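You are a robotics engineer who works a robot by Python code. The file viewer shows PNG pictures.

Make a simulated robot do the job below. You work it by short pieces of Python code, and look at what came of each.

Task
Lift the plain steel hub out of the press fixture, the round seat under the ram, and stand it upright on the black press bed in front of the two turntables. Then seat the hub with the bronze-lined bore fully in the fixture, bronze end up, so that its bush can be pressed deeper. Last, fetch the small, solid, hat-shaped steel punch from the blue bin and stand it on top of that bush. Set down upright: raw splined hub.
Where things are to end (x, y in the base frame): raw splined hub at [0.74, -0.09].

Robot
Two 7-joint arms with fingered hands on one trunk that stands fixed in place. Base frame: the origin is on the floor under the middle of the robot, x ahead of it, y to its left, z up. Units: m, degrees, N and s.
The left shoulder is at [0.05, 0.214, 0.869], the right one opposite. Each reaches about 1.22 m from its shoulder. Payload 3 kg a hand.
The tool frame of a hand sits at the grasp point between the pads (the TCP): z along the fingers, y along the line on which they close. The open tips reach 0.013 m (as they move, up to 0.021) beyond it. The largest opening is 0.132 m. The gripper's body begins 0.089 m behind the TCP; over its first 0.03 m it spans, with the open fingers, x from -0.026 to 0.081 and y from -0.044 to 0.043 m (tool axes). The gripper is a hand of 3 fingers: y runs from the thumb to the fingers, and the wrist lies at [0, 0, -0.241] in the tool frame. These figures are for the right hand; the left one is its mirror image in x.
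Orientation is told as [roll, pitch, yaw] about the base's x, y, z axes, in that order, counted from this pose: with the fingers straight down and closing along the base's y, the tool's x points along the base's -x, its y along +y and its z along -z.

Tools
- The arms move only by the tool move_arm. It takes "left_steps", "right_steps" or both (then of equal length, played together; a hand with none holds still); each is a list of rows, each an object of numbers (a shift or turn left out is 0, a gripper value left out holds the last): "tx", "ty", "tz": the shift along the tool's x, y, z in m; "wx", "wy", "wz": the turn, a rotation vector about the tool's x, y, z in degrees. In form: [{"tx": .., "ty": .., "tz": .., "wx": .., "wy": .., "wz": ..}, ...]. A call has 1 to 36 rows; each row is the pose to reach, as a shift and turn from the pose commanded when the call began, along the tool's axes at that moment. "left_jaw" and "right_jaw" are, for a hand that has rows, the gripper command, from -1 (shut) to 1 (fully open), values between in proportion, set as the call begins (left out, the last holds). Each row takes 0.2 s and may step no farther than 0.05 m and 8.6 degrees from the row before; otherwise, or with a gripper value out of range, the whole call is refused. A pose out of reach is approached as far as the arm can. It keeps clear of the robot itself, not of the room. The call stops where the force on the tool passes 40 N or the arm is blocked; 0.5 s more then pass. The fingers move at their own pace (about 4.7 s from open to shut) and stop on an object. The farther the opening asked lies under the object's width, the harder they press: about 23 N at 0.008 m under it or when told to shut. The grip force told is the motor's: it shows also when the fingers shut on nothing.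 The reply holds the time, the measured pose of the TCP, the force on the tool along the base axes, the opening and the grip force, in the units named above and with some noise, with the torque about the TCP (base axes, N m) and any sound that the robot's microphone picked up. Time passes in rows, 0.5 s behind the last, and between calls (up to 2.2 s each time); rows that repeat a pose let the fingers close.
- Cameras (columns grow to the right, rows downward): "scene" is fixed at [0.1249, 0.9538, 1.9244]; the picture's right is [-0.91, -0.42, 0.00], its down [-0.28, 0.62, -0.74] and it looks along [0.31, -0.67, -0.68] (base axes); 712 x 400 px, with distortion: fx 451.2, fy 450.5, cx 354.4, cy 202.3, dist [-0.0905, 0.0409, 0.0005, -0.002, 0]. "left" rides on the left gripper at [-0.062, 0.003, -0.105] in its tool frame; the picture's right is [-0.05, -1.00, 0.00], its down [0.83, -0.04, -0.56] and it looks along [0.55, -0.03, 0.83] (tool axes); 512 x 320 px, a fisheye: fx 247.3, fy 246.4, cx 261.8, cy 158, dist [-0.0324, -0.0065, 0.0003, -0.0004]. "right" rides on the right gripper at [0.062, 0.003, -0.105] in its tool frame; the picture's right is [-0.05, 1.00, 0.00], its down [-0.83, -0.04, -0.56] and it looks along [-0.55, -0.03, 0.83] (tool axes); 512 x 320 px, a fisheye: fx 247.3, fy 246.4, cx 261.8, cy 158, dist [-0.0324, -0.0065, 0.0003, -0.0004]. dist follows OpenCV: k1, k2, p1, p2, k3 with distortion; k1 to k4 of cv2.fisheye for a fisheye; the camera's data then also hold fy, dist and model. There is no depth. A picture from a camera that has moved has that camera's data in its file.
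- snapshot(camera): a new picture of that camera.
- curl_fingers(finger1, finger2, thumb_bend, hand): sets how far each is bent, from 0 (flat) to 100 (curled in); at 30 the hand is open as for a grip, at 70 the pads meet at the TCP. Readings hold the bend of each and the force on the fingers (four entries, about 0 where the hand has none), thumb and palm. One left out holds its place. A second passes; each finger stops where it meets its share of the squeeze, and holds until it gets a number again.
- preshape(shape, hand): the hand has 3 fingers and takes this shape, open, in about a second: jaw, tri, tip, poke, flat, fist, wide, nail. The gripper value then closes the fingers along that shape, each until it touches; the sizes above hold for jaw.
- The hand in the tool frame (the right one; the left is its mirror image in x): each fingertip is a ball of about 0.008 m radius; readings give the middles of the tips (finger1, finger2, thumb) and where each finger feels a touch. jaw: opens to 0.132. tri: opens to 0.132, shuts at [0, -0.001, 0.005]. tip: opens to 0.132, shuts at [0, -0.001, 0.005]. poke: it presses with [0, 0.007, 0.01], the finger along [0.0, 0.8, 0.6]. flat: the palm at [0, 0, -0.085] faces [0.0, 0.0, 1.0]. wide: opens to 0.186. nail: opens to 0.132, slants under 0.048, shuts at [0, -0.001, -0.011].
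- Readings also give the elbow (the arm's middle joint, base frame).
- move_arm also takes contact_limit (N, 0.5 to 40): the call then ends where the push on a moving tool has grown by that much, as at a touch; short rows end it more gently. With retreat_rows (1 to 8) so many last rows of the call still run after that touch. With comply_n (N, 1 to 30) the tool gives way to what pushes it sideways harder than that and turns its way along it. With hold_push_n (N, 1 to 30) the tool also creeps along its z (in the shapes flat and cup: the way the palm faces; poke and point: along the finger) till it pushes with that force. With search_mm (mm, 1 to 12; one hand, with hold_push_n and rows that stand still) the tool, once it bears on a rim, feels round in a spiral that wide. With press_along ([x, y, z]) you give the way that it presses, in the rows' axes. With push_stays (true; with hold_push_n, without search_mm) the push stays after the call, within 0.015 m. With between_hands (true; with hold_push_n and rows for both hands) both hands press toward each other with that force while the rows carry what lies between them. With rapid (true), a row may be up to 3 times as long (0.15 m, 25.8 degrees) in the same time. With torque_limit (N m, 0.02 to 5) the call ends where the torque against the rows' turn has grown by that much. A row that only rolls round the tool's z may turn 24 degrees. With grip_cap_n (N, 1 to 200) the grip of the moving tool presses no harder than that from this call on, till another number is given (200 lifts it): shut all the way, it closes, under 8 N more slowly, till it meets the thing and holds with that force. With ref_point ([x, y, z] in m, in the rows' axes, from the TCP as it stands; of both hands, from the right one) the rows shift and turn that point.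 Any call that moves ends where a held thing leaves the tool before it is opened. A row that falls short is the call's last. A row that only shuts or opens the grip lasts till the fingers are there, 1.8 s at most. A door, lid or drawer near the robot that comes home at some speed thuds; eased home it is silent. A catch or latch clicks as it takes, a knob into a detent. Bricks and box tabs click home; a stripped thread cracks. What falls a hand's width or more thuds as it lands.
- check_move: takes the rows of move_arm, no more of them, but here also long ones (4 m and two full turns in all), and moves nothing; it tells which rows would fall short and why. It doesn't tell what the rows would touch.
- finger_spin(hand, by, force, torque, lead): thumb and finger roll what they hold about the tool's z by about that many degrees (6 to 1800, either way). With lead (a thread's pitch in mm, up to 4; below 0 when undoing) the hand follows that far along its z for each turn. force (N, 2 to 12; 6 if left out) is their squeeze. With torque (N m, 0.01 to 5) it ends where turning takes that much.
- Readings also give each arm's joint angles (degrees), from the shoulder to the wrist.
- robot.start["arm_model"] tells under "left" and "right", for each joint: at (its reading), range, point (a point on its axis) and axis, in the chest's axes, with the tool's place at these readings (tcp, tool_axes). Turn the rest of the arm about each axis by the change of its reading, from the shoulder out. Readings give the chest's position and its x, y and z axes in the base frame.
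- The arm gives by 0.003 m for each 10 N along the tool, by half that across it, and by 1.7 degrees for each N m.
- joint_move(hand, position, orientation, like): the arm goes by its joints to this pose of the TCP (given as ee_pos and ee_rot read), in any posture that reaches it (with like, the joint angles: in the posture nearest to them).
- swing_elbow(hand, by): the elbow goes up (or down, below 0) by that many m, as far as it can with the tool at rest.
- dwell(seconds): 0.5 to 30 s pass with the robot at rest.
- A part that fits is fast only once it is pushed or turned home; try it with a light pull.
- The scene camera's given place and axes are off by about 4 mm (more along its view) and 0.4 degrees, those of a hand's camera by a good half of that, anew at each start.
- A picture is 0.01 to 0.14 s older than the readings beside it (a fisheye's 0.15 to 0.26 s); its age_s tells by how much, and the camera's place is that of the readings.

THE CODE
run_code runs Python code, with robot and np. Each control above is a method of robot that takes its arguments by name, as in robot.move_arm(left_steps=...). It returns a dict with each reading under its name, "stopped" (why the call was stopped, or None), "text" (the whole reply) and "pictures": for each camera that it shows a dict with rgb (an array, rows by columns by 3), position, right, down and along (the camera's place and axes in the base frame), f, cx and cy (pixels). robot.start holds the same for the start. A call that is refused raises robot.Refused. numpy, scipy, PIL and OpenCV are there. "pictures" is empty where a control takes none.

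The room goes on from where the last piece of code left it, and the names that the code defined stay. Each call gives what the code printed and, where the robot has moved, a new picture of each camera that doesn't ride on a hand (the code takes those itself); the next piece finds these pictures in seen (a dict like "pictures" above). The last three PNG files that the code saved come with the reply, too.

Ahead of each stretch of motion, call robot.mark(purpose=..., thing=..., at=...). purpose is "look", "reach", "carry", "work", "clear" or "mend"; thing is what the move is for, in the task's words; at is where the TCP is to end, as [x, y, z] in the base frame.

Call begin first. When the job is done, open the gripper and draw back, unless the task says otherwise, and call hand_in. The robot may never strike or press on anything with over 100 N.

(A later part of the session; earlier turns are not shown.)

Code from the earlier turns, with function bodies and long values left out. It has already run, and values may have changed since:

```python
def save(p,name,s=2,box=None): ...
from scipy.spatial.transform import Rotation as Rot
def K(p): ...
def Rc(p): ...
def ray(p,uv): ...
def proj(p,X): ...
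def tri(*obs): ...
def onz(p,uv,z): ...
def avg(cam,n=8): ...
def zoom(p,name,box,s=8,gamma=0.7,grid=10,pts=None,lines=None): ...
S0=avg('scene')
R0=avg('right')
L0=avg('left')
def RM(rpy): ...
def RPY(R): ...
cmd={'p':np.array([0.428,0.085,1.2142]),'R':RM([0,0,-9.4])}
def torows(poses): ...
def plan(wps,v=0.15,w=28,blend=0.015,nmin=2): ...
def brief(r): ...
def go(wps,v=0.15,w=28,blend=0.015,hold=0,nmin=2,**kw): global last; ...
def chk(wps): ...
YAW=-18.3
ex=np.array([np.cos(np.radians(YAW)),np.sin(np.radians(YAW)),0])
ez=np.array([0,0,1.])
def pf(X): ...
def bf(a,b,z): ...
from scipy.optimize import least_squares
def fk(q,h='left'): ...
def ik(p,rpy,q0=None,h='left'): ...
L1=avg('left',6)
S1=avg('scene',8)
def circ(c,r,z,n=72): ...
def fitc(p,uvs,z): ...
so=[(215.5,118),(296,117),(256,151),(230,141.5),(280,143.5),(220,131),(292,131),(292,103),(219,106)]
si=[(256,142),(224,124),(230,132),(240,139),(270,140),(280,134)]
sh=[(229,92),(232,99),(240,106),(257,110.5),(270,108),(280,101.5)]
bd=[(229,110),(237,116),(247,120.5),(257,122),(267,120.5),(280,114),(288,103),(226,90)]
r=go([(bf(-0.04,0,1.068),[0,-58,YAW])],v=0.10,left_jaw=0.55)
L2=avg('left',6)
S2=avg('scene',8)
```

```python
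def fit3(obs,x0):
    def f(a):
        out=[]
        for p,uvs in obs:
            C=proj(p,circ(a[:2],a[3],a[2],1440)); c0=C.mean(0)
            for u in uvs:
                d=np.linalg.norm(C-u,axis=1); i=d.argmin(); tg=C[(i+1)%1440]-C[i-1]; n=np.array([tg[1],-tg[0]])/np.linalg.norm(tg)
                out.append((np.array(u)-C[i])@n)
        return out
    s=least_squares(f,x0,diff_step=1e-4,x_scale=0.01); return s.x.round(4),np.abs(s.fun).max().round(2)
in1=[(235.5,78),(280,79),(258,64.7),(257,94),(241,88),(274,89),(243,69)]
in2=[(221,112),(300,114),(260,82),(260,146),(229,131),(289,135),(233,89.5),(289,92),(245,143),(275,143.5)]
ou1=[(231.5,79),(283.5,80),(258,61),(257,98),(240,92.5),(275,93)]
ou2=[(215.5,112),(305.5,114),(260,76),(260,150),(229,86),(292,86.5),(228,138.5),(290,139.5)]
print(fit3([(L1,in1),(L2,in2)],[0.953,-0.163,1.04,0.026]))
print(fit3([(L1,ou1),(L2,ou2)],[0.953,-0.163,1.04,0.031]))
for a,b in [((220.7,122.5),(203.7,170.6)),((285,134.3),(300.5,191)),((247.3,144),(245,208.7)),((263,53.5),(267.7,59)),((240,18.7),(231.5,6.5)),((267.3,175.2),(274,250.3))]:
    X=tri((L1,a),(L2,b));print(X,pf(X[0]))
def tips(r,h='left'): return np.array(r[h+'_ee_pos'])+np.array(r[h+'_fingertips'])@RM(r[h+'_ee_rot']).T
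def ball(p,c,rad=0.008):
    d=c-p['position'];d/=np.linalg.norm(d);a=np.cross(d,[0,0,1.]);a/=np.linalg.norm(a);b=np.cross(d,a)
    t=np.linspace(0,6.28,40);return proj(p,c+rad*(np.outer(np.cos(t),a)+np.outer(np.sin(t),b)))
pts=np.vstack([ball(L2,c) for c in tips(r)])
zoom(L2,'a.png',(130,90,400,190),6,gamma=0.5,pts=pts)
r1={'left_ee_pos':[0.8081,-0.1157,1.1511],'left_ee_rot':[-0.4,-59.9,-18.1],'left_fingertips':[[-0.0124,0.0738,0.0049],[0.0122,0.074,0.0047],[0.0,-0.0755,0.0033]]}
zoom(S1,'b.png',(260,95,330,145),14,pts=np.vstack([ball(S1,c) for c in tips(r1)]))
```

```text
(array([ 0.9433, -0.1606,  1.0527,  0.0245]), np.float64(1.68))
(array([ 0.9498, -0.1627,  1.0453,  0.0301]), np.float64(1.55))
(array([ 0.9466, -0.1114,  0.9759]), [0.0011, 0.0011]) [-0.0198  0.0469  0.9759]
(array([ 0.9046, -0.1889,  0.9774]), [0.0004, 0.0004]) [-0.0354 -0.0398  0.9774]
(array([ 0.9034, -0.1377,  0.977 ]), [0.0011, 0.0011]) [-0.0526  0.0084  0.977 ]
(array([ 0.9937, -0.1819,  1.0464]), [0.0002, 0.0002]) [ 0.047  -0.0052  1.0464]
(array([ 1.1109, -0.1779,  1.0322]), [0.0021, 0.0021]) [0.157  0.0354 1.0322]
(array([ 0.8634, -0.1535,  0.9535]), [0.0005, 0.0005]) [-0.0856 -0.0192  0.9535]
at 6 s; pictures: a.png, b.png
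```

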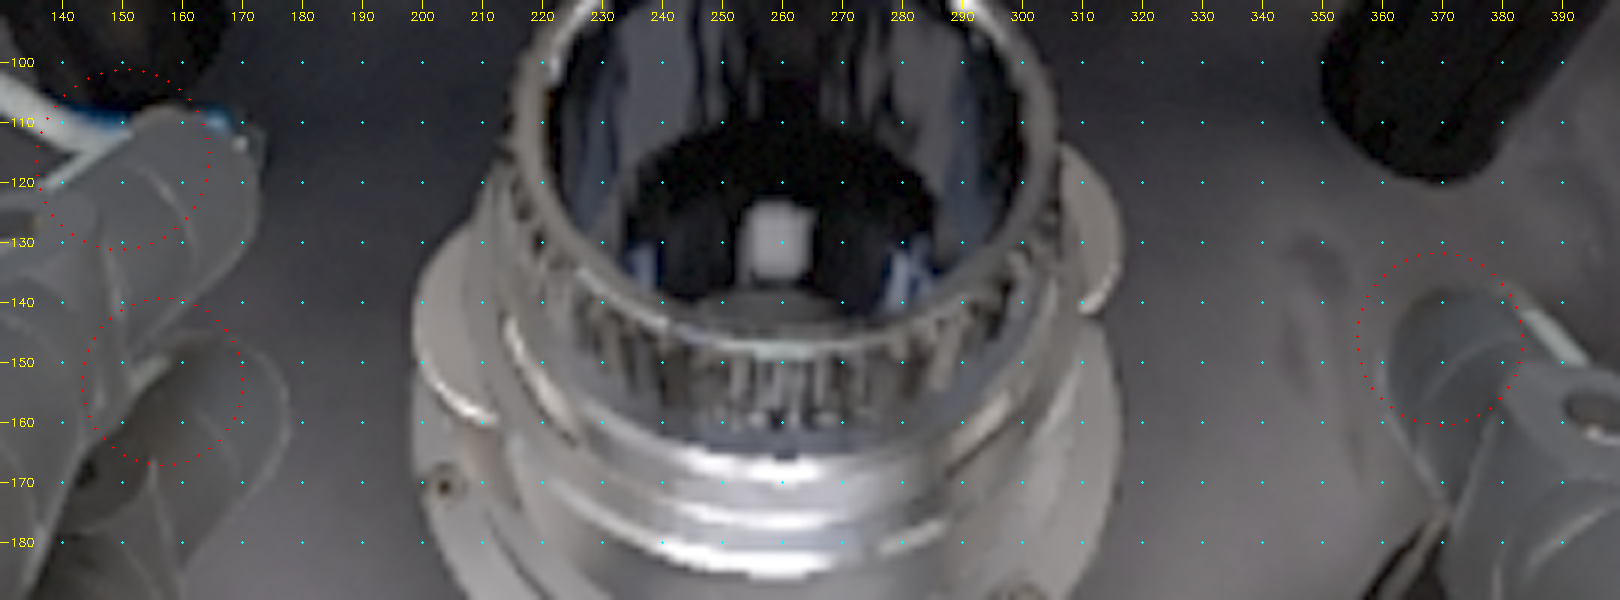

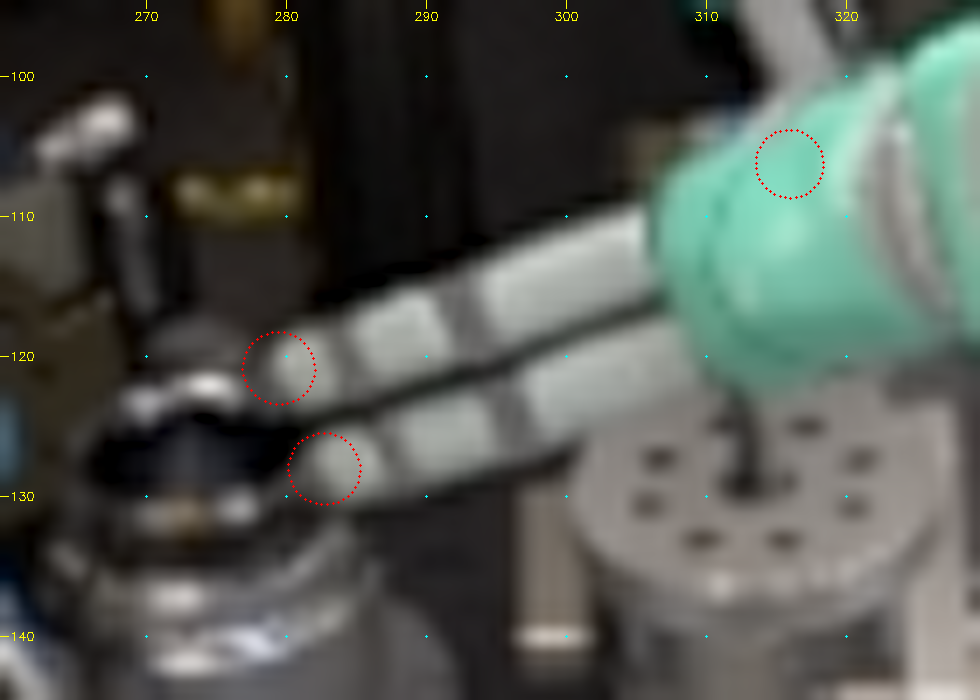

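```python
def corr(p,c):
    q=dict(p); R=Rc(p); q['position']=np.array(p['position'])+R@c[:3]; R2=R@Rot.from_rotvec(c[3:]).as_matrix()
    q['right'],q['down'],q['along']=R2.T; return q
rs=robot.start
pics={'S0':(S0,'s'),'S1':(S1,'s'),'R0':(R0,'r'),'L0':(L0,'l'),'L1':(L1,'l'),'L2':(L2,'l')}
PT={'bed bolt':{'S0':(316.3,181.5),'R0':(351.5,192),'L1':(241.5,273.3)},
'tt1 hole':{'S0':(315.3,162.7),'R0':(332,215),'L1':(278,236.5)},
'tt1 c':{'S0':(313.3,128.7),'R0':(310.5,256.5),'L1':(339.5,168)},
'label':{'S0':(258.5,126.5),'R0':(315,281.5),'L1':(263,53.5),'L2':(267.7,59)},
'ring':{'S0':(296.5,171.7),'R0':(368.5,218),'L1':(199,239.5)},
'ring2':{'S0':(246.3,114.8),'R0':(328,299.5),'L1':(240,18.7),'L2':(231.5,6.5)},
's1':{'L1':(220.7,122.5),'L2':(203.7,170.6)},'s2':{'L1':(285,134.3),'L2':(300.5,191)},'s3':{'L1':(247.3,144),'L2':(245,208.7)},
'green':{'L1':(267.3,175.2),'L2':(274,250.3),'S0':(296.7,155.5)},
'hub3':{'S0':(327.3,325),'L0':(59,113)},'hub2':{'S0':(275.3,339),'L0':(25.3,81.5)},'dx1':{'S0':(346.5,300.5),'L0':(90.7,105)},'dx2':{'S0':(361,353.5),'L0':(78,150)},'dx3':{'S0':(296.5,316.5),'L0':(55.7,66.3)},'dx4':{'S0':(308,367),'L0':(42,118.7)}}
r2=r
KN=[('L2',tips(r2)[0],(158.3,122),1),('L2',tips(r2)[1],(164.7,159.3),1),('L2',tips(r2)[2],(375,152.3),1),('S1',tips(r1)[0],(279.8,121),.6),('S1',tips(r1)[1],(282.8,128),.6)]
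CI={'rim':[('L1',in1,0),('L2',in2,0),('L1',ou1,1),('L2',ou2,1)]}
def cres(p,c,z,rad,uvs):
    C=proj(p,circ(c,rad,z,360));out=[]
    for u in uvs:
        i=np.linalg.norm(C-u,axis=1).argmin(); tg=C[(i+1)%360]-C[i-1]; n=np.array([tg[1],-tg[0]])/np.linalg.norm(tg); out.append((np.array(u)-C[i])@n)
    return np.array(out)
names=list(PT)
X0=np.array([tri(*[(pics[k][0],u) for k,u in PT[n].items()])[0] for n in names])
def BA(x):
    C={'s':x[:6],'r':x[6:12],'l':x[12:18]}; P={k:corr(p,C[c]) for k,(p,c) in pics.items()}
    out=[x[:6]/[.004,.004,.006,.005,.005,.005],x[6:12]/([.0028]*3+[.004]*3),x[12:18]/([.0028]*3+[.004]*3)]
    for k,X,u,s in KN: out.append((proj(P[k],X)[0]-u)/s)
    a=x[18:23]
    for k,uv,j in CI['rim']: out.append(cres(P[k],a[:2],a[2],a[3+j],uv)/0.9)
    out.append((proj(P['S0'],a[:3])[0]-(273.3,126.5))/.5); out.append((proj(P['R0'],a[:3])[0]-(329.5,279))/.6)
    for n,X in zip(names,x[23:].reshape(-1,3)):
        for k,u in PT[n].items(): out.append((proj(P[k],X)[0]-u)/.5)
    return np.concatenate(out)
s=least_squares(BA,np.r_[np.zeros(18),0.951,-0.162,1.043,.025,.03,X0.ravel()],loss='soft_l1',x_scale=0.003)
print(s.x[:18].reshape(3,6).round(4),s.x[18:23].round(4),np.abs(s.fun).max(),np.sqrt(np.mean(s.fun**2)))
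print(np.sqrt(np.diag(np.linalg.inv(s.jac.T@s.jac)))[12:23].round(4))
for n,X in zip(names,s.x[23:].reshape(-1,3)): print(n,X.round(4))
CAL={'scene':s.x[:6],'right':s.x[6:12],'left':s.x[12:18]}
```

```text
[[ 0.0041  0.0007  0.0011  0.0004 -0.0045 -0.003 ]
 [ 0.0004  0.0028 -0.0004  0.0002  0.0013 -0.0002]
 [-0.0046 -0.0061 -0.0029 -0.0232  0.0029  0.0033]] [ 0.9557 -0.1608  1.0407  0.0271  0.0313] 5.812418185356821 0.8840749980449132
[0.0007 0.0008 0.0012 0.0044 0.0027 0.0035 0.0015 0.0007 0.0023 0.0005
 0.0005]
bed bolt [ 0.7468 -0.0785  0.9189]
tt1 hole [ 0.7801 -0.1371  0.9509]
tt1 c [ 0.8195 -0.2073  1.0389]
label [ 1.0518 -0.2     0.9914]
ring [ 0.8003 -0.0435  0.9707]
ring2 [ 1.0727 -0.1667  1.0552]
s1 [ 0.9514 -0.1073  0.9686]
s2 [ 0.9076 -0.1875  0.9703]
s3 [ 0.906  -0.1346  0.9713]
green [ 0.8638 -0.1502  0.9485]
hub3 [0.42   0.4581 1.0082]
hub2 [0.511  0.5399 1.0061]
dx1 [0.4125 0.3738 1.0017]
dx2 [0.3244 0.479  0.9833]
dx3 [0.5053 0.4537 0.9816]
dx4 [0.4169 0.5584 0.983 ]
at 6 s; pictures: none, as the robot has not moved
```

```python
for P_,r_ in [(L0,rs),(L1,r1),(L2,r2)]:
    R=RM(r_['left_ee_rot']); print((R.T@(P_['position']-r_['left_ee_pos'])).round(4),(R.T@Rc(P_)).T.round(4).tolist())
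print(s.fun[:28].round(1)); print(s.fun[28:63].round(1)); i=63
for n in names:
    m=2*len(PT[n]); print(n,list(PT[n]),s.fun[i:i+m].round(1)); i+=m
zoom(L0,'a.png',(90,90,450,200),4.5,gamma=0.6,pts=np.vstack([ball(L0,c) for c in tips(rs)]))
zoom(R0,'b.png',(90,90,450,200),4.5,gamma=0.6,pts=np.vstack([ball(R0,c) for c in tips(rs,'right')]))
```

```text
[-0.0608  0.0023 -0.1059] [[-0.0506, -0.9987, -0.001], [0.8298, -0.0415, -0.5566], [0.5558, -0.029, 0.8308]]
[-0.062  0.001 -0.105] [[-0.0521, -0.9986, -0.0013], [0.83, -0.0426, -0.5561], [0.5553, -0.03, 0.8311]]
[-0.0621  0.0032 -0.1054] [[-0.0515, -0.9987, -0.0007], [0.8301, -0.0424, -0.556], [0.5553, -0.0292, 0.8312]]
[ 1.   0.2  0.2  0.1 -0.9 -0.6  0.2  1.  -0.1  0.1  0.3 -0.  -1.6 -2.2
 -1.  -5.8  0.7  0.8 -0.1  0.9  0.1 -0.6 -1.2 -0.9  1.  -0.7  1.3 -0.4]
[-0.4  0.3  1.5  0.9  0.7  1.3  1.7 -0.3 -0.9  1.6 -1.2  0.2  0.2  0.3
  0.2 -1.  -0.7 -1.   0.2 -0.2 -0.5 -0.5  0.5  0.2 -0.5 -0.6  0.9 -0.3
 -1.5  0.4  2.4 -0.1 -0.2  0.1  0.2]
bed bolt ['S0', 'R0', 'L1'] [-1.   0.5 -0.1  0.4  0.2  0.3]
tt1 hole ['S0', 'R0', 'L1'] [-0.8 -0.3  0.1 -0.3  0.2  0.1]
tt1 c ['S0', 'R0', 'L1'] [-0.3  0.5 -0.7  1.8 -0.1  0.3]
label ['S0', 'R0', 'L1', 'L2'] [ 0.7 -0.1  0.1 -0.6  0.1  1.1 -0.1 -1.1]
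ring ['S0', 'R0', 'L1'] [-1.   0.2  0.7  0.1  0.5  0.1]
ring2 ['S0', 'R0', 'L1', 'L2'] [ 0.4  0.4  0.1 -1.9 -0.5  0.9  0.3 -1.6]
s1 ['L1', 'L2'] [ 0.6  0.2 -0.4 -0.1]
s2 ['L1', 'L2'] [-0.5  0.1  0.3 -0.1]
s3 ['L1', 'L2'] [ 1.7  0.1 -0.7 -0. ]
green ['L1', 'L2', 'S0'] [ 0.9  0.6 -0.4 -0.2 -0.8 -0.6]
hub3 ['S0', 'L0'] [ 0.1  0.  -0.  -0. ]
hub2 ['S0', 'L0'] [-0. -0.  0.  0.]
dx1 ['S0', 'L0'] [-1.1 -0.1  0.4  0.4]
dx2 ['S0', 'L0'] [-0. -0.  0.  0.]
dx3 ['S0', 'L0'] [ 1.8  0.3 -0.8 -0.7]
dx4 ['S0', 'L0'] [ 0.6  0.1 -0.6 -0.4]
at 6 s; pictures: a.png, b.png
```

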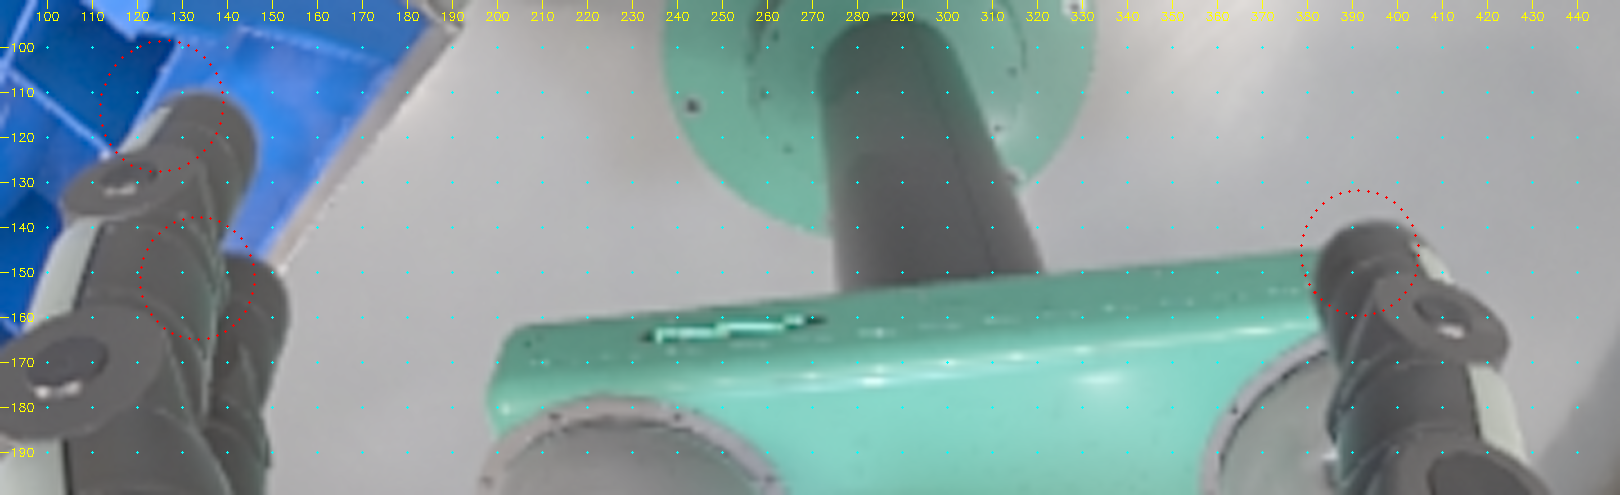

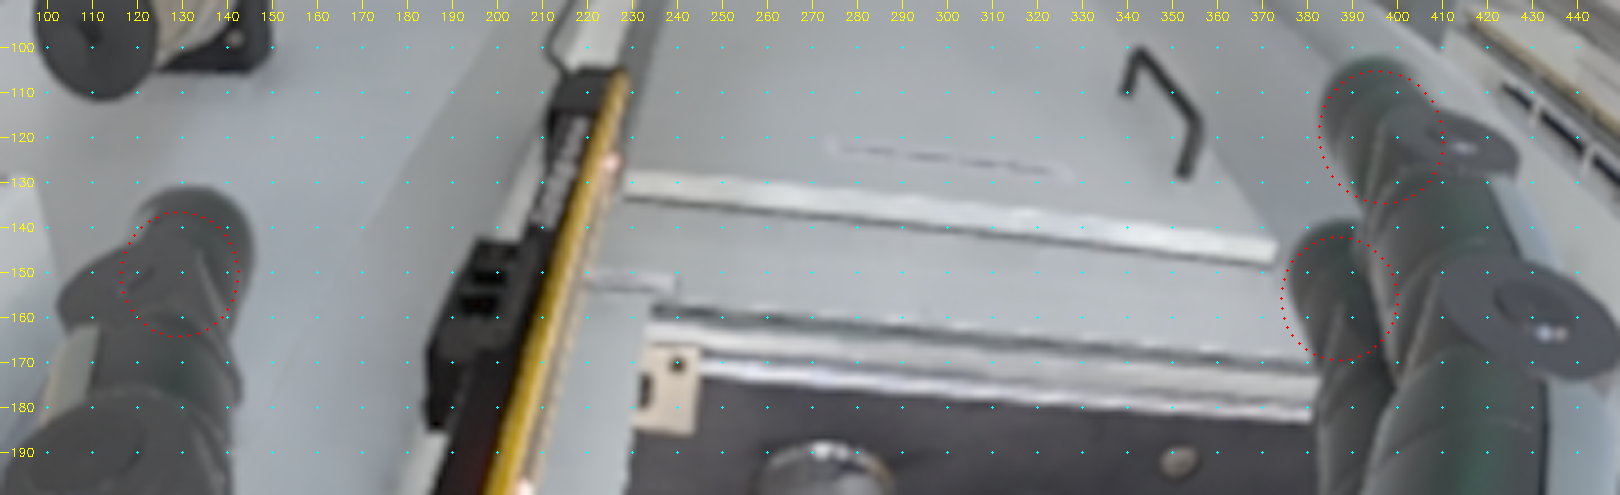

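```python
def cal(p,c): return corr(p,CAL[c])
l1,l2,s0,r0=cal(L1,'left'),cal(L2,'left'),cal(S0,'scene'),cal(R0,'right')
H=np.array([0.9555,-0.1608])
def fitzr(obs,c,x0):
    s=least_squares(lambda a:np.concatenate([cres(p,c,a[0],a[1],u) for p,u in obs]),x0,x_scale=.003,diff_step=1e-5); return s.x.round(4),np.abs(s.fun).max().round(1)
sh2=[(214,143),(222,157),(245,167),(260,168.5),(280,165),(293,159),(305,140)]
bd2=[(222,171),(240,181),(260,184),(280,180),(305,156)]
print('shoulder',fitzr([(l1,sh),(l2,sh2)],H,[1.02,.035]))
print('body',fitzr([(l1,bd),(l2,bd2)],H,[1.0,.042]))
print('lug',fitzr([(l1,[(219.5,102),(293,93)]),(l2,[(198.5,143),(317,129)])],H,[1.0,.05]))
for z in (1.0,1.005,1.01): print(z,(onz(l2,(198.5,144),z)+onz(l2,(317,127),z))/2,(onz(l1,(219.5,102),z)+onz(l1,(293,92),z))/2)
print('seat out',fit3([(l1,so),(l2,[(198,162),(316.5,160),(258,217),(215,199),(300,199),(235,213),(280,213)])],[.953,-.16,.97,.058]))
print('seat in',fit3([(l1,si),(l2,[(211,173),(220,188),(235,200),(258,205),(280,200)])],[.953,-.16,.97,.048]))
print('bronze',tri((s0,(347.5,127.5)),(r0,(273,233))))
for pit in (-50,-53,-55):
    o=[0,pit,YAW]
    chk([([0.952,-0.16,1.03],o),([0.952,-0.16,1.09],o),([0.962,-0.163,1.09],o),([0.92,-0.15,1.15],o),([0.74,-0.09,1.15],o),([0.74,-0.09,1.015],o)])
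```

```text
shoulder (array([1.0238, 0.0372]), np.float64(2.4))
body (array([1.0064, 0.0425]), np.float64(1.2))
lug (array([1.0046, 0.0501]), np.float64(0.4))
1.0 [ 0.9575  -0.16215  1.     ] [ 0.9592 -0.1619  1.    ]
1.005 [ 0.955   -0.16125  1.005  ] [ 0.9553  -0.16055  1.005  ]
1.01 [ 0.9525  -0.16025  1.01   ] [ 0.9515  -0.15925  1.01   ]
seat out (array([ 0.9533, -0.1603,  0.9644,  0.0584]), np.float64(0.99))
seat in (array([ 0.9524, -0.1597,  0.9671,  0.047 ]), np.float64(1.26))
bronze (array([ 0.718 , -0.2777,  1.0291]), [0.0018, 0.0018])
every row is in reach
left fingertips at the last pose, as now bent (base frame): [[0.77, -0.038, 1.021], [0.756, -0.033, 1.002], [0.724, -0.148, 1.013]]
every row is in reach
left fingertips at the last pose, as now bent (base frame): [[0.77, -0.038, 1.021], [0.756, -0.033, 1.002], [0.724, -0.148, 1.013]]
every row is in reach
left fingertips at the last pose, as now bent (base frame): [[0.77, -0.038, 1.022], [0.757, -0.034, 1.002], [0.724, -0.148, 1.013]]
at 6 s; pictures: scene
```

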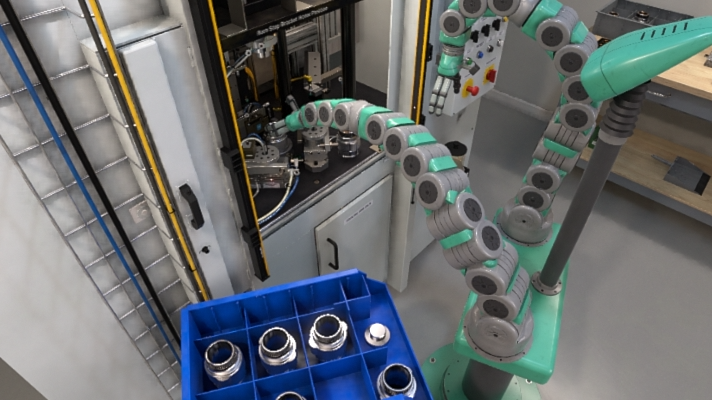

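```python
OG=[0,-50,YAW]
G=np.r_[H,0]-0.0035*ex+1.0255*ez+np.array([0,0.001,0])
r=go([(G+0.012*ez-0.004*ex,OG),(G,OG)],v=0.05,w=10,blend=0.004,left_jaw=0.36,contact_limit=6)
L3=avg('left',6); l3=cal(L3,'left')
print(tips(r).round(4))
pts=np.vstack([proj(l3,circ(H,0.0313,1.0407)),proj(l3,circ(H,0.0425,1.0064))]+[ball(l3,c) for c in tips(r)])
zoom(l3,'a.png',(130,60,400,260),5,gamma=0.6,pts=pts)
```

```text
stopped: None t 9.0
   left_ee_pos [0.9519, -0.1579, 1.025]
   left_ee_rot [0.0, -50.1, -18.3]
   left_force [0.1, 0.8, 0.1]
   left_wrist_torque [0.0, 0.01, -0.03]
   left_opening 0.0887
   left_grasp_force 0.0
   left_shape jaw
   left_bend [43.0, 43.0, 44.0]
   left_finger forces [0.1, 0.0, 0.1, 0.0, 0.0, 0.0]
   left_fingertips [[-0.012, 0.0532, 0.0062], [0.013, 0.0533, 0.0049], [-0.0006, -0.0538, 0.0041]]
   left_joint angles [-8.9, 22.5, -9.9, 4.1, -2.7, 15.2, 103.3]
   left_elbow [0.5215, 0.0232, 1.217]
   cmd [ 0.9522 -0.1587  1.0255] [ -0.  -50.  -18.3]
[[ 0.9804 -0.1113  1.0302]
 [ 0.9643 -0.1059  1.0119]
 [ 0.9384 -0.2101  1.0228]]
at 9 s; pictures: scene, a.png
```

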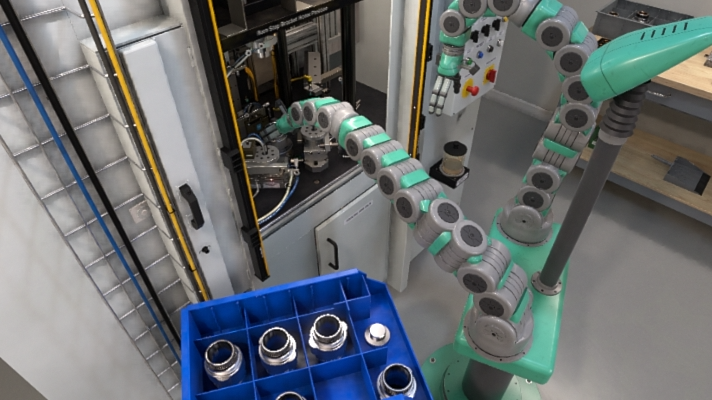

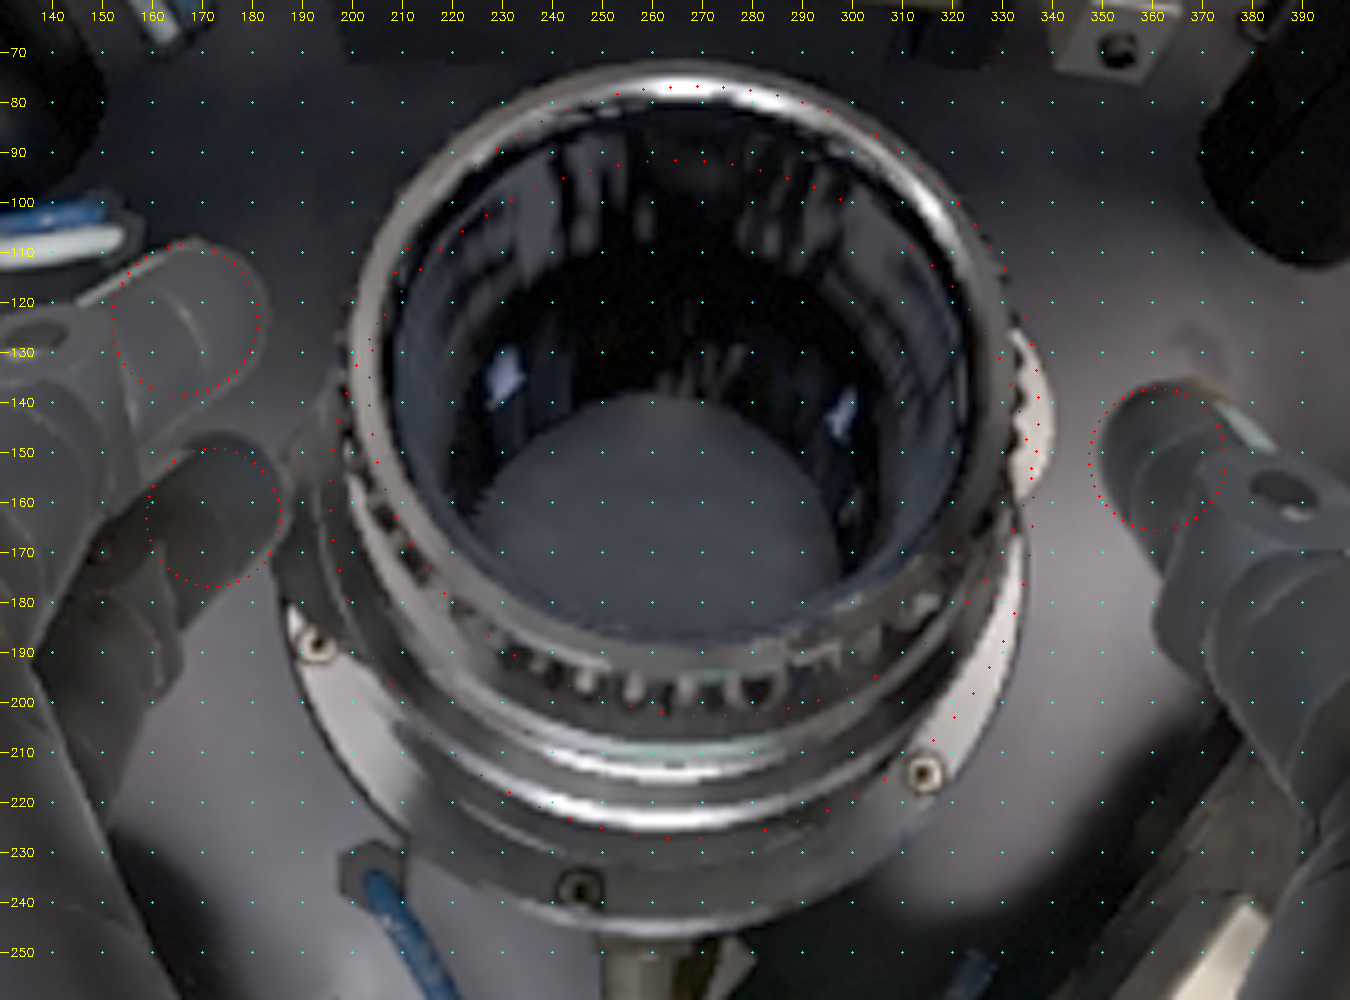

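```python
r3=r
pics['L3']=(L3,'l')
in3=[(206.5,135),(324,137),(267,80),(265,188),(222,97),(309,96),(222,172),(306,175)]
ou3=[(199.5,137),(331,138),(267,71.5),(265,196),(220,89),(315,92),(213,175)]
CI['rim']+=[('L3',in3,0),('L3',ou3,1)]
PT['s1']['L3']=(193,188.3);PT['s2']['L3']=(314.5,214.3);PT['s3']['L3']=(245.7,237.7)
KN+=[('L3',tips(r3)[0],(168.5,122.3),1.2),('L3',tips(r3)[1],(173.5,159.8),1.2),('L3',tips(r3)[2],(363,150.5),1.2)]
s=least_squares(BA,s.x,loss='soft_l1',x_scale=0.003)
print(s.x[:18].reshape(3,6).round(4),s.x[18:23].round(4),np.abs(s.fun).max(),np.sqrt(np.mean(s.fun**2)))
print(np.sqrt(np.diag(np.linalg.inv(s.jac.T@s.jac)))[12:23].round(4))
XX=dict(zip(names,s.x[23:].reshape(-1,3)))
for n in names[:10]: print(n,XX[n].round(4))
print('seat',XX['s1']+XX['s2']-XX['s3'])
CAL={'scene':s.x[:6],'right':s.x[6:12],'left':s.x[12:18]}; sBA=s
t=tips(r3); print('grip centre',(t[0]+t[1])/4+t[2]/2)
```

```text
[[ 0.0022  0.0001 -0.0002 -0.0014 -0.0043 -0.0017]
 [ 0.0008  0.002  -0.0002  0.0011  0.002  -0.0002]
 [-0.0037 -0.0058 -0.0022 -0.0232 -0.0063  0.0011]] [ 0.9594 -0.16    1.0363  0.0283  0.0323] 5.812490179458967 1.294039392911715
[0.0005 0.0006 0.0007 0.0041 0.0027 0.0029 0.0008 0.0005 0.0015 0.0004
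 0.0004]
bed bolt [ 0.7471 -0.077   0.917 ]
tt1 hole [ 0.7808 -0.1358  0.9489]
tt1 c [ 0.8204 -0.2065  1.0371]
label [ 1.0534 -0.1986  0.9894]
ring [ 0.8005 -0.0419  0.9693]
ring2 [ 1.0744 -0.1654  1.0536]
s1 [ 0.9562 -0.1047  0.961 ]
s2 [ 0.9114 -0.188   0.9604]
s3 [ 0.9099 -0.1331  0.9625]
green [ 0.8642 -0.1493  0.9473]
seat [ 0.95773272 -0.15957322  0.9589423 ]
grip centre [ 0.95535847 -0.15933343  1.02194336]
at 9 s; pictures: none, as the robot has not moved
```

```python
def solveBA(x0=None):
    LK=[k for k,(p,c) in pics.items() if c=='l']
    nP=3*len(names)
    def f(x):
        C={'s':x[:6],'r':x[6:12],'l':x[12:18]}; P0={k:corr(p,C[c]) for k,(p,c) in pics.items()}
        e=x[23+nP:]; fi=e[:3]; e=e[3:].reshape(-1,6)
        for k in LK:
            P0[k]['f']*=1+fi[0];P0[k]['fy']*=1+fi[0];P0[k]['cx']+=fi[1]*250;P0[k]['cy']+=fi[2]*250
        P=dict(P0)
        for k,ee in zip(LK,e): P[k]=corr(P0[k],ee)
        out=[x[:6]/[.004,.004,.006,.005,.005,.005],x[6:12]/([.0028]*3+[.004]*3),x[12:18]/([.0028]*3+[.005]*3),fi/[.005,.006,.006],(e/([.0007]*3+[.002]*3)).ravel()]
        for k,X,u,s_ in KN: out.append((proj(P0[k],X)[0]-u)/s_)
        a=x[18:23]
        for k,uv,j in CI['rim']: out.append(cres(P[k],a[:2],a[2],a[3+j],uv)/0.9)
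        out.append((proj(P['S0'],a[:3])[0]-(273.3,126.5))/.5); out.append((proj(P['R0'],a[:3])[0]-(329.5,279))/.6)
        for n,X in zip(names,x[23:23+nP].reshape(-1,3)):
            for k,u in PT[n].items(): out.append((proj(P[k],X)[0]-u)/.5)
        return np.concatenate(out)
    s=least_squares(f,np.r_[sBA.x,np.zeros(3+6*len(LK))],x_scale=0.003)
    return s,LK
s,LK=solveBA()
np.set_printoptions(suppress=True,linewidth=150)
print(s.x[:18].reshape(3,6).round(4),s.x[18:23].round(4),np.abs(s.fun).max(),np.sqrt(np.mean(s.fun**2)))
e=s.x[23+3*len(names):];print(e[:3].round(4),e[3:].reshape(-1,6).round(4))
XX=dict(zip(names,s.x[23:].reshape(-1,3)))
for n in names[:10]: print(n,XX[n].round(4))
print('seat',XX['s1']+XX['s2']-XX['s3']); print(s.fun.round(1))
R=RM(r3['left_ee_rot']); print((R.T@(L3['position']-r3['left_ee_pos'])).round(4))
```

```text
[[ 0.0015 -0.0001  0.0013 -0.0011 -0.0047  0.0039]
 [ 0.0004  0.0027 -0.0006 -0.0015  0.0019 -0.0025]
 [-0.0036 -0.004  -0.0021 -0.0045 -0.0027  0.0013]] [ 0.9573 -0.1596  1.0407  0.0274  0.0314] 2.1233641876071427 0.7253063111577945
[-0.0025  0.0039 -0.0053] [[ 0.      0.      0.     -0.     -0.      0.    ]
 [ 0.0005  0.0008  0.     -0.0026  0.0011 -0.0002]
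 [-0.0006 -0.0006  0.      0.0021 -0.0009  0.0009]
 [ 0.0009  0.0003 -0.0002 -0.0011  0.0006  0.0001]]
bed bolt [ 0.748  -0.0779  0.9184]
tt1 hole [ 0.7812 -0.1364  0.9508]
tt1 c [ 0.8197 -0.2064  1.0388]
label [ 1.054  -0.1982  0.993 ]
ring [ 0.8006 -0.0429  0.9709]
ring2 [ 1.0721 -0.1645  1.0581]
s1 [ 0.9557 -0.1056  0.9642]
s2 [ 0.9115 -0.1877  0.9647]
s3 [ 0.9099 -0.1339  0.9651]
green [ 0.8663 -0.1495  0.946 ]
seat [ 0.95730472 -0.15938225  0.96383926]
[ 0.4 -0.   0.2 -0.2 -0.9  0.8  0.2  1.  -0.2 -0.4  0.5 -0.6 -1.3 -1.4 -0.7 -0.9 -0.5  0.3 -0.5  0.6 -0.9  0.1  0.1  0.  -0.  -0.   0.   0.6  1.2
  0.1 -1.3  0.6 -0.1 -0.9 -0.8  0.   1.  -0.4  0.4  1.3  0.5 -0.3 -0.5  0.3  0.1  0.5 -0.3  0.6 -1.4 -0.1 -1.4  1.5 -0.6  2.  -0.3 -1.2  0.1 -0.7
  2.1 -0.8  0.3 -0.   0.3  1.8  0.5  0.7  0.9  2.   0.2 -0.6  1.4 -1.   0.8  0.3  0.2  0.3 -0.7 -0.5 -0.9 -0.1 -0.2 -1.1 -0.8 -0.2  0.3 -0.6 -1.1
  0.7 -0.7 -1.8  0.5  2.1 -0.2  0.6  1.1  0.1  0.8 -1.1 -1.9 -0.8  1.2  1.7 -1.5  1.3  0.5 -1.5 -1.5 -0.6  0.  -0.1  0.1 -0.3  0.4 -0.4  0.4 -0.
  0.3 -0.4 -0.5 -0.  -0.4  0.   0.   0.   0.5 -0.7  1.1 -0.3  0.3 -0.5 -0.2  0.4  0.  -0.   0.6  0.2 -0.3 -0.   0.1  0.5  0.   0.2 -0.1 -0.   0.1
  0.6 -1.1 -0.3  0.6  0.4 -0.8  0.   0.3  0.1 -0.3 -0.1  0.1 -1.   0.6  0.  -0.5  0.5  0.1  1.2  0.7 -0.3 -0.9 -0.4  0.4  0.4 -0.1  0.   0.2 -1.1
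  0.2 -0.  -0.   0.   0.  -0.5 -0.2  0.5  0.4 -0.9 -0.1  0.5  0.5  0.1  0.  -0.  -0.   0.9  0.3 -0.6 -0.6  0.4  0.1 -0.3 -0.3]
[-0.0633  0.0013 -0.1059]
at 9 s; pictures: none, as the robot has not moved
```

```python
CAL={'scene':s.x[:6],'right':s.x[6:12],'left':s.x[12:18]}; FI=e[:3].copy()
def cal(p,c):
    q=corr(p,CAL[c])
    if c=='left': q['f']*=1+FI[0];q['fy']*=1+FI[0];q['cx']+=FI[1]*250;q['cy']+=FI[2]*250
    return q
SEAT=np.array([0.9573,-0.1595]); F=np.r_[SEAT,0]
G=cmd['p']+np.array([0.002,0,0])
r=go([(G,OG)],hold=7,left_jaw=-1)
print(r['text'])
L4=avg('left',4); l4=cal(L4,'left'); r4=r
print(tips(r).round(4))
zoom(l4,'a.png',(130,60,400,260),5,gamma=0.6,pts=np.vstack([proj(l4,circ(SEAT,0.0314,1.0407))]+[ball(l4,c) for c in tips(r)]))
```

```text
stopped: None t 12.6
   left_ee_pos [0.9528, -0.1582, 1.0275]
   left_ee_rot [-1.1, -50.2, -17.7]
   left_force [-4.5, 1.6, 3.1]
   left_mean force [-5.16, 1.97, 3.7]
   left_wrist_torque [-0.38, 0.14, -0.1]
   left_opening 0.0625
   left_grasp_force 23.5
   left_shape jaw
   left_bend [51.0, 49.0, 51.0]
   left_finger forces [11.2, 11.0, 0.0, 0.0, 26.1, 0.1]
   left_fingertips [[-0.0126, 0.0385, 0.005], [0.0116, 0.0432, 0.0054], [-0.0003, -0.0377, 0.0026]]
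   left_touch [[-0.0102, 0.0338, 0.004], [0.011, 0.0371, 0.0057], [0.0012, -0.0341, 0.0061]]
   left_joint angles [-8.8, 22.6, -9.8, 3.9, -1.8, 15.4, 102.8]
   left_elbow [0.5227, 0.0276, 1.2137]
   cmd [ 0.9542 -0.1587  1.0255] [ -0.  -50.  -18.3]
t: 12.6
left_ee_pos: [0.9528, -0.1582, 1.0275]
left_ee_rot: [-1.1, -50.2, -17.7]
left_force: [-4.5, 1.6, 3.1]
left_mean force: [-5.16, 1.97, 3.7]
left_wrist_torque: [-0.38, 0.14, -0.1]
left_opening: 0.0625
left_grasp_force: 23.5
left_shape: jaw
left_bend: [51.0, 49.0, 51.0]
left_finger forces: [11.2, 11.0, 0.0, 0.0, 26.1, 0.1]
left_fingertips: [[-0.0126, 0.0385, 0.005], [0.0116, 0.0432, 0.0054], [-0.0003, -0.0377, 0.0026]]
left_touch: [[-0.0102, 0.0338, 0.004], [0.011, 0.0371, 0.0057], [0.0012, -0.0341, 0.0061]]
left_joint angles: [-8.8, 22.6, -9.8, 3.9, -1.8, 15.4, 102.8]
left_elbow: [0.5227, 0.0276, 1.2137]
right_ee_pos: [0.3719, -0.228, 1.2496]
right_ee_rot: [-0.1, 0.0, -9.5]
right_force: [0.6, 1.2, 0.0]
right_mean force: [-0.11, 0.19, -0.04]
right_wrist_torque: [-0.03, 0.0, 0.01]
right_opening: 0.1318
right_grasp_force: 0.0
right_shape: jaw
right_bend: [30.0, 30.0, 30.0]
right_finger forces: [0.0, 0.0, 0.0, 0.1, 0.1, 0.0]
right_fingertips: [[0.0111, 0.0743, 0.0042], [-0.0123, 0.0737, 0.0045], [-0.0004, -0.075, 0.0039]]
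right_joint angles: [7.2, -2.5, -2.1, 18.9, 4.6, 37.3, -86.6]
right_elbow: [0.1227, -0.2019, 1.5166]
left joints allow a turn about the tool's z of: [270.0, -80.0]
chest position: [-0.0002, -0.0002, 0.953]
chest axes: [[1.0, 0.0, 0.0001], [0.0, 1.0, 0.0], [-0.0001, 0.0, 1.0]]
[[ 0.9764 -0.1254  1.0335]
 [ 0.9634 -0.1163  1.0146]
 [ 0.9429 -0.1947  1.0265]]
at 13 s; pictures: scene, a.png
```

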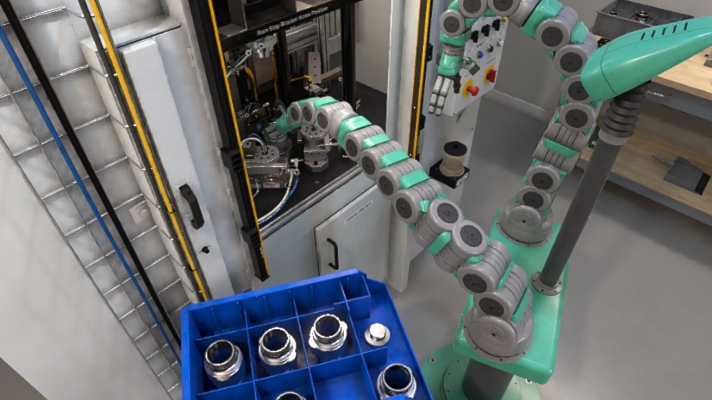

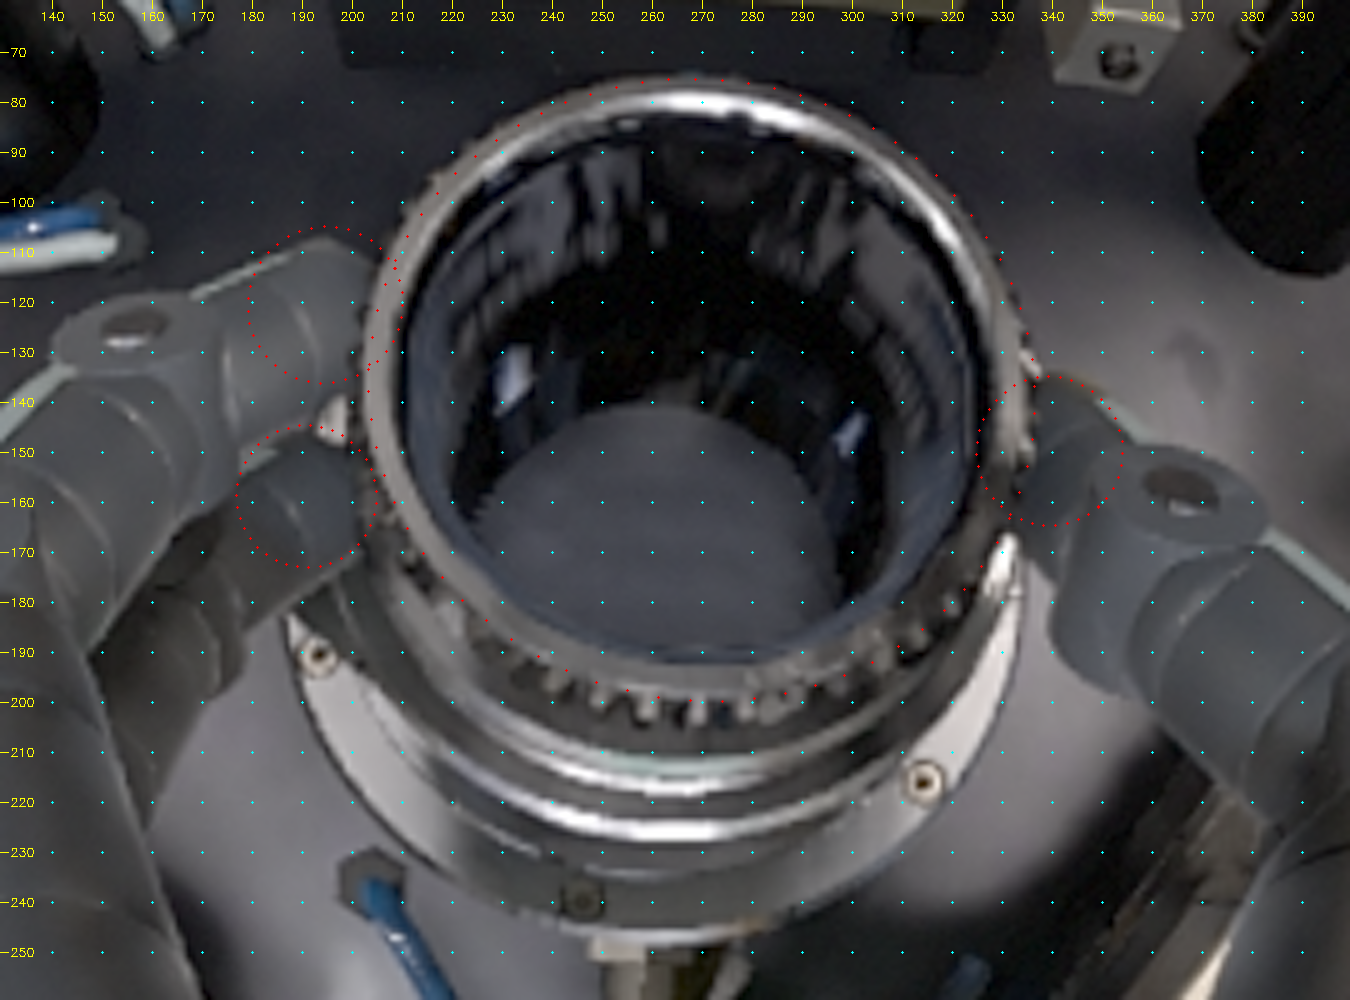

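```python
robot.mark(purpose='carry',thing='plain steel (raw splined) hub',at=[0.737,-0.089,1.015])
r=go([(G+0.06*ez,OG)],v=0.04)
L5=avg('left',4); l5=cal(L5,'left'); r5=r
zoom(l5,'a.png',(110,30,420,320),4,gamma=0.6,pts=np.vstack([proj(l4,circ(SEAT,0.0314,1.0407))]))
S5=avg('scene',6); zoom(S5,'b.png',(220,30,380,180),7)
```

```text
stopped: stopped in row 7 (left hand): the held thing left the tool; the commanded pose is now the measured one t 14.3
   left_ee_pos [0.9546, -0.1579, 1.0704]
   left_ee_rot [0.0, -50.1, -18.6]
   left_force [-0.3, 0.2, -0.1]
   left_wrist_torque [-0.02, -0.04, 0.0]
   left_opening 0.0198
   left_grasp_force 0.1
   left_shape jaw
   left_bend [72.0, 71.0, 67.0]
   left_finger forces [0.1, 0.0, 0.0, 0.0, 0.1, 0.0]
   left_fingertips [[-0.0127, 0.0075, 0.0002], [0.0116, 0.0097, -0.0002], [-0.0005, -0.0031, -0.0034]]
   left_joint angles [-10.0, 23.6, -8.9, 0.4, -3.3, 19.0, 101.6]
   left_elbow [0.5245, 0.026, 1.2135]
   cmd [ 0.9546 -0.1579  1.0704] [  0.  -50.1 -18.6]
at 15 s; pictures: scene, a.png, b.png
```

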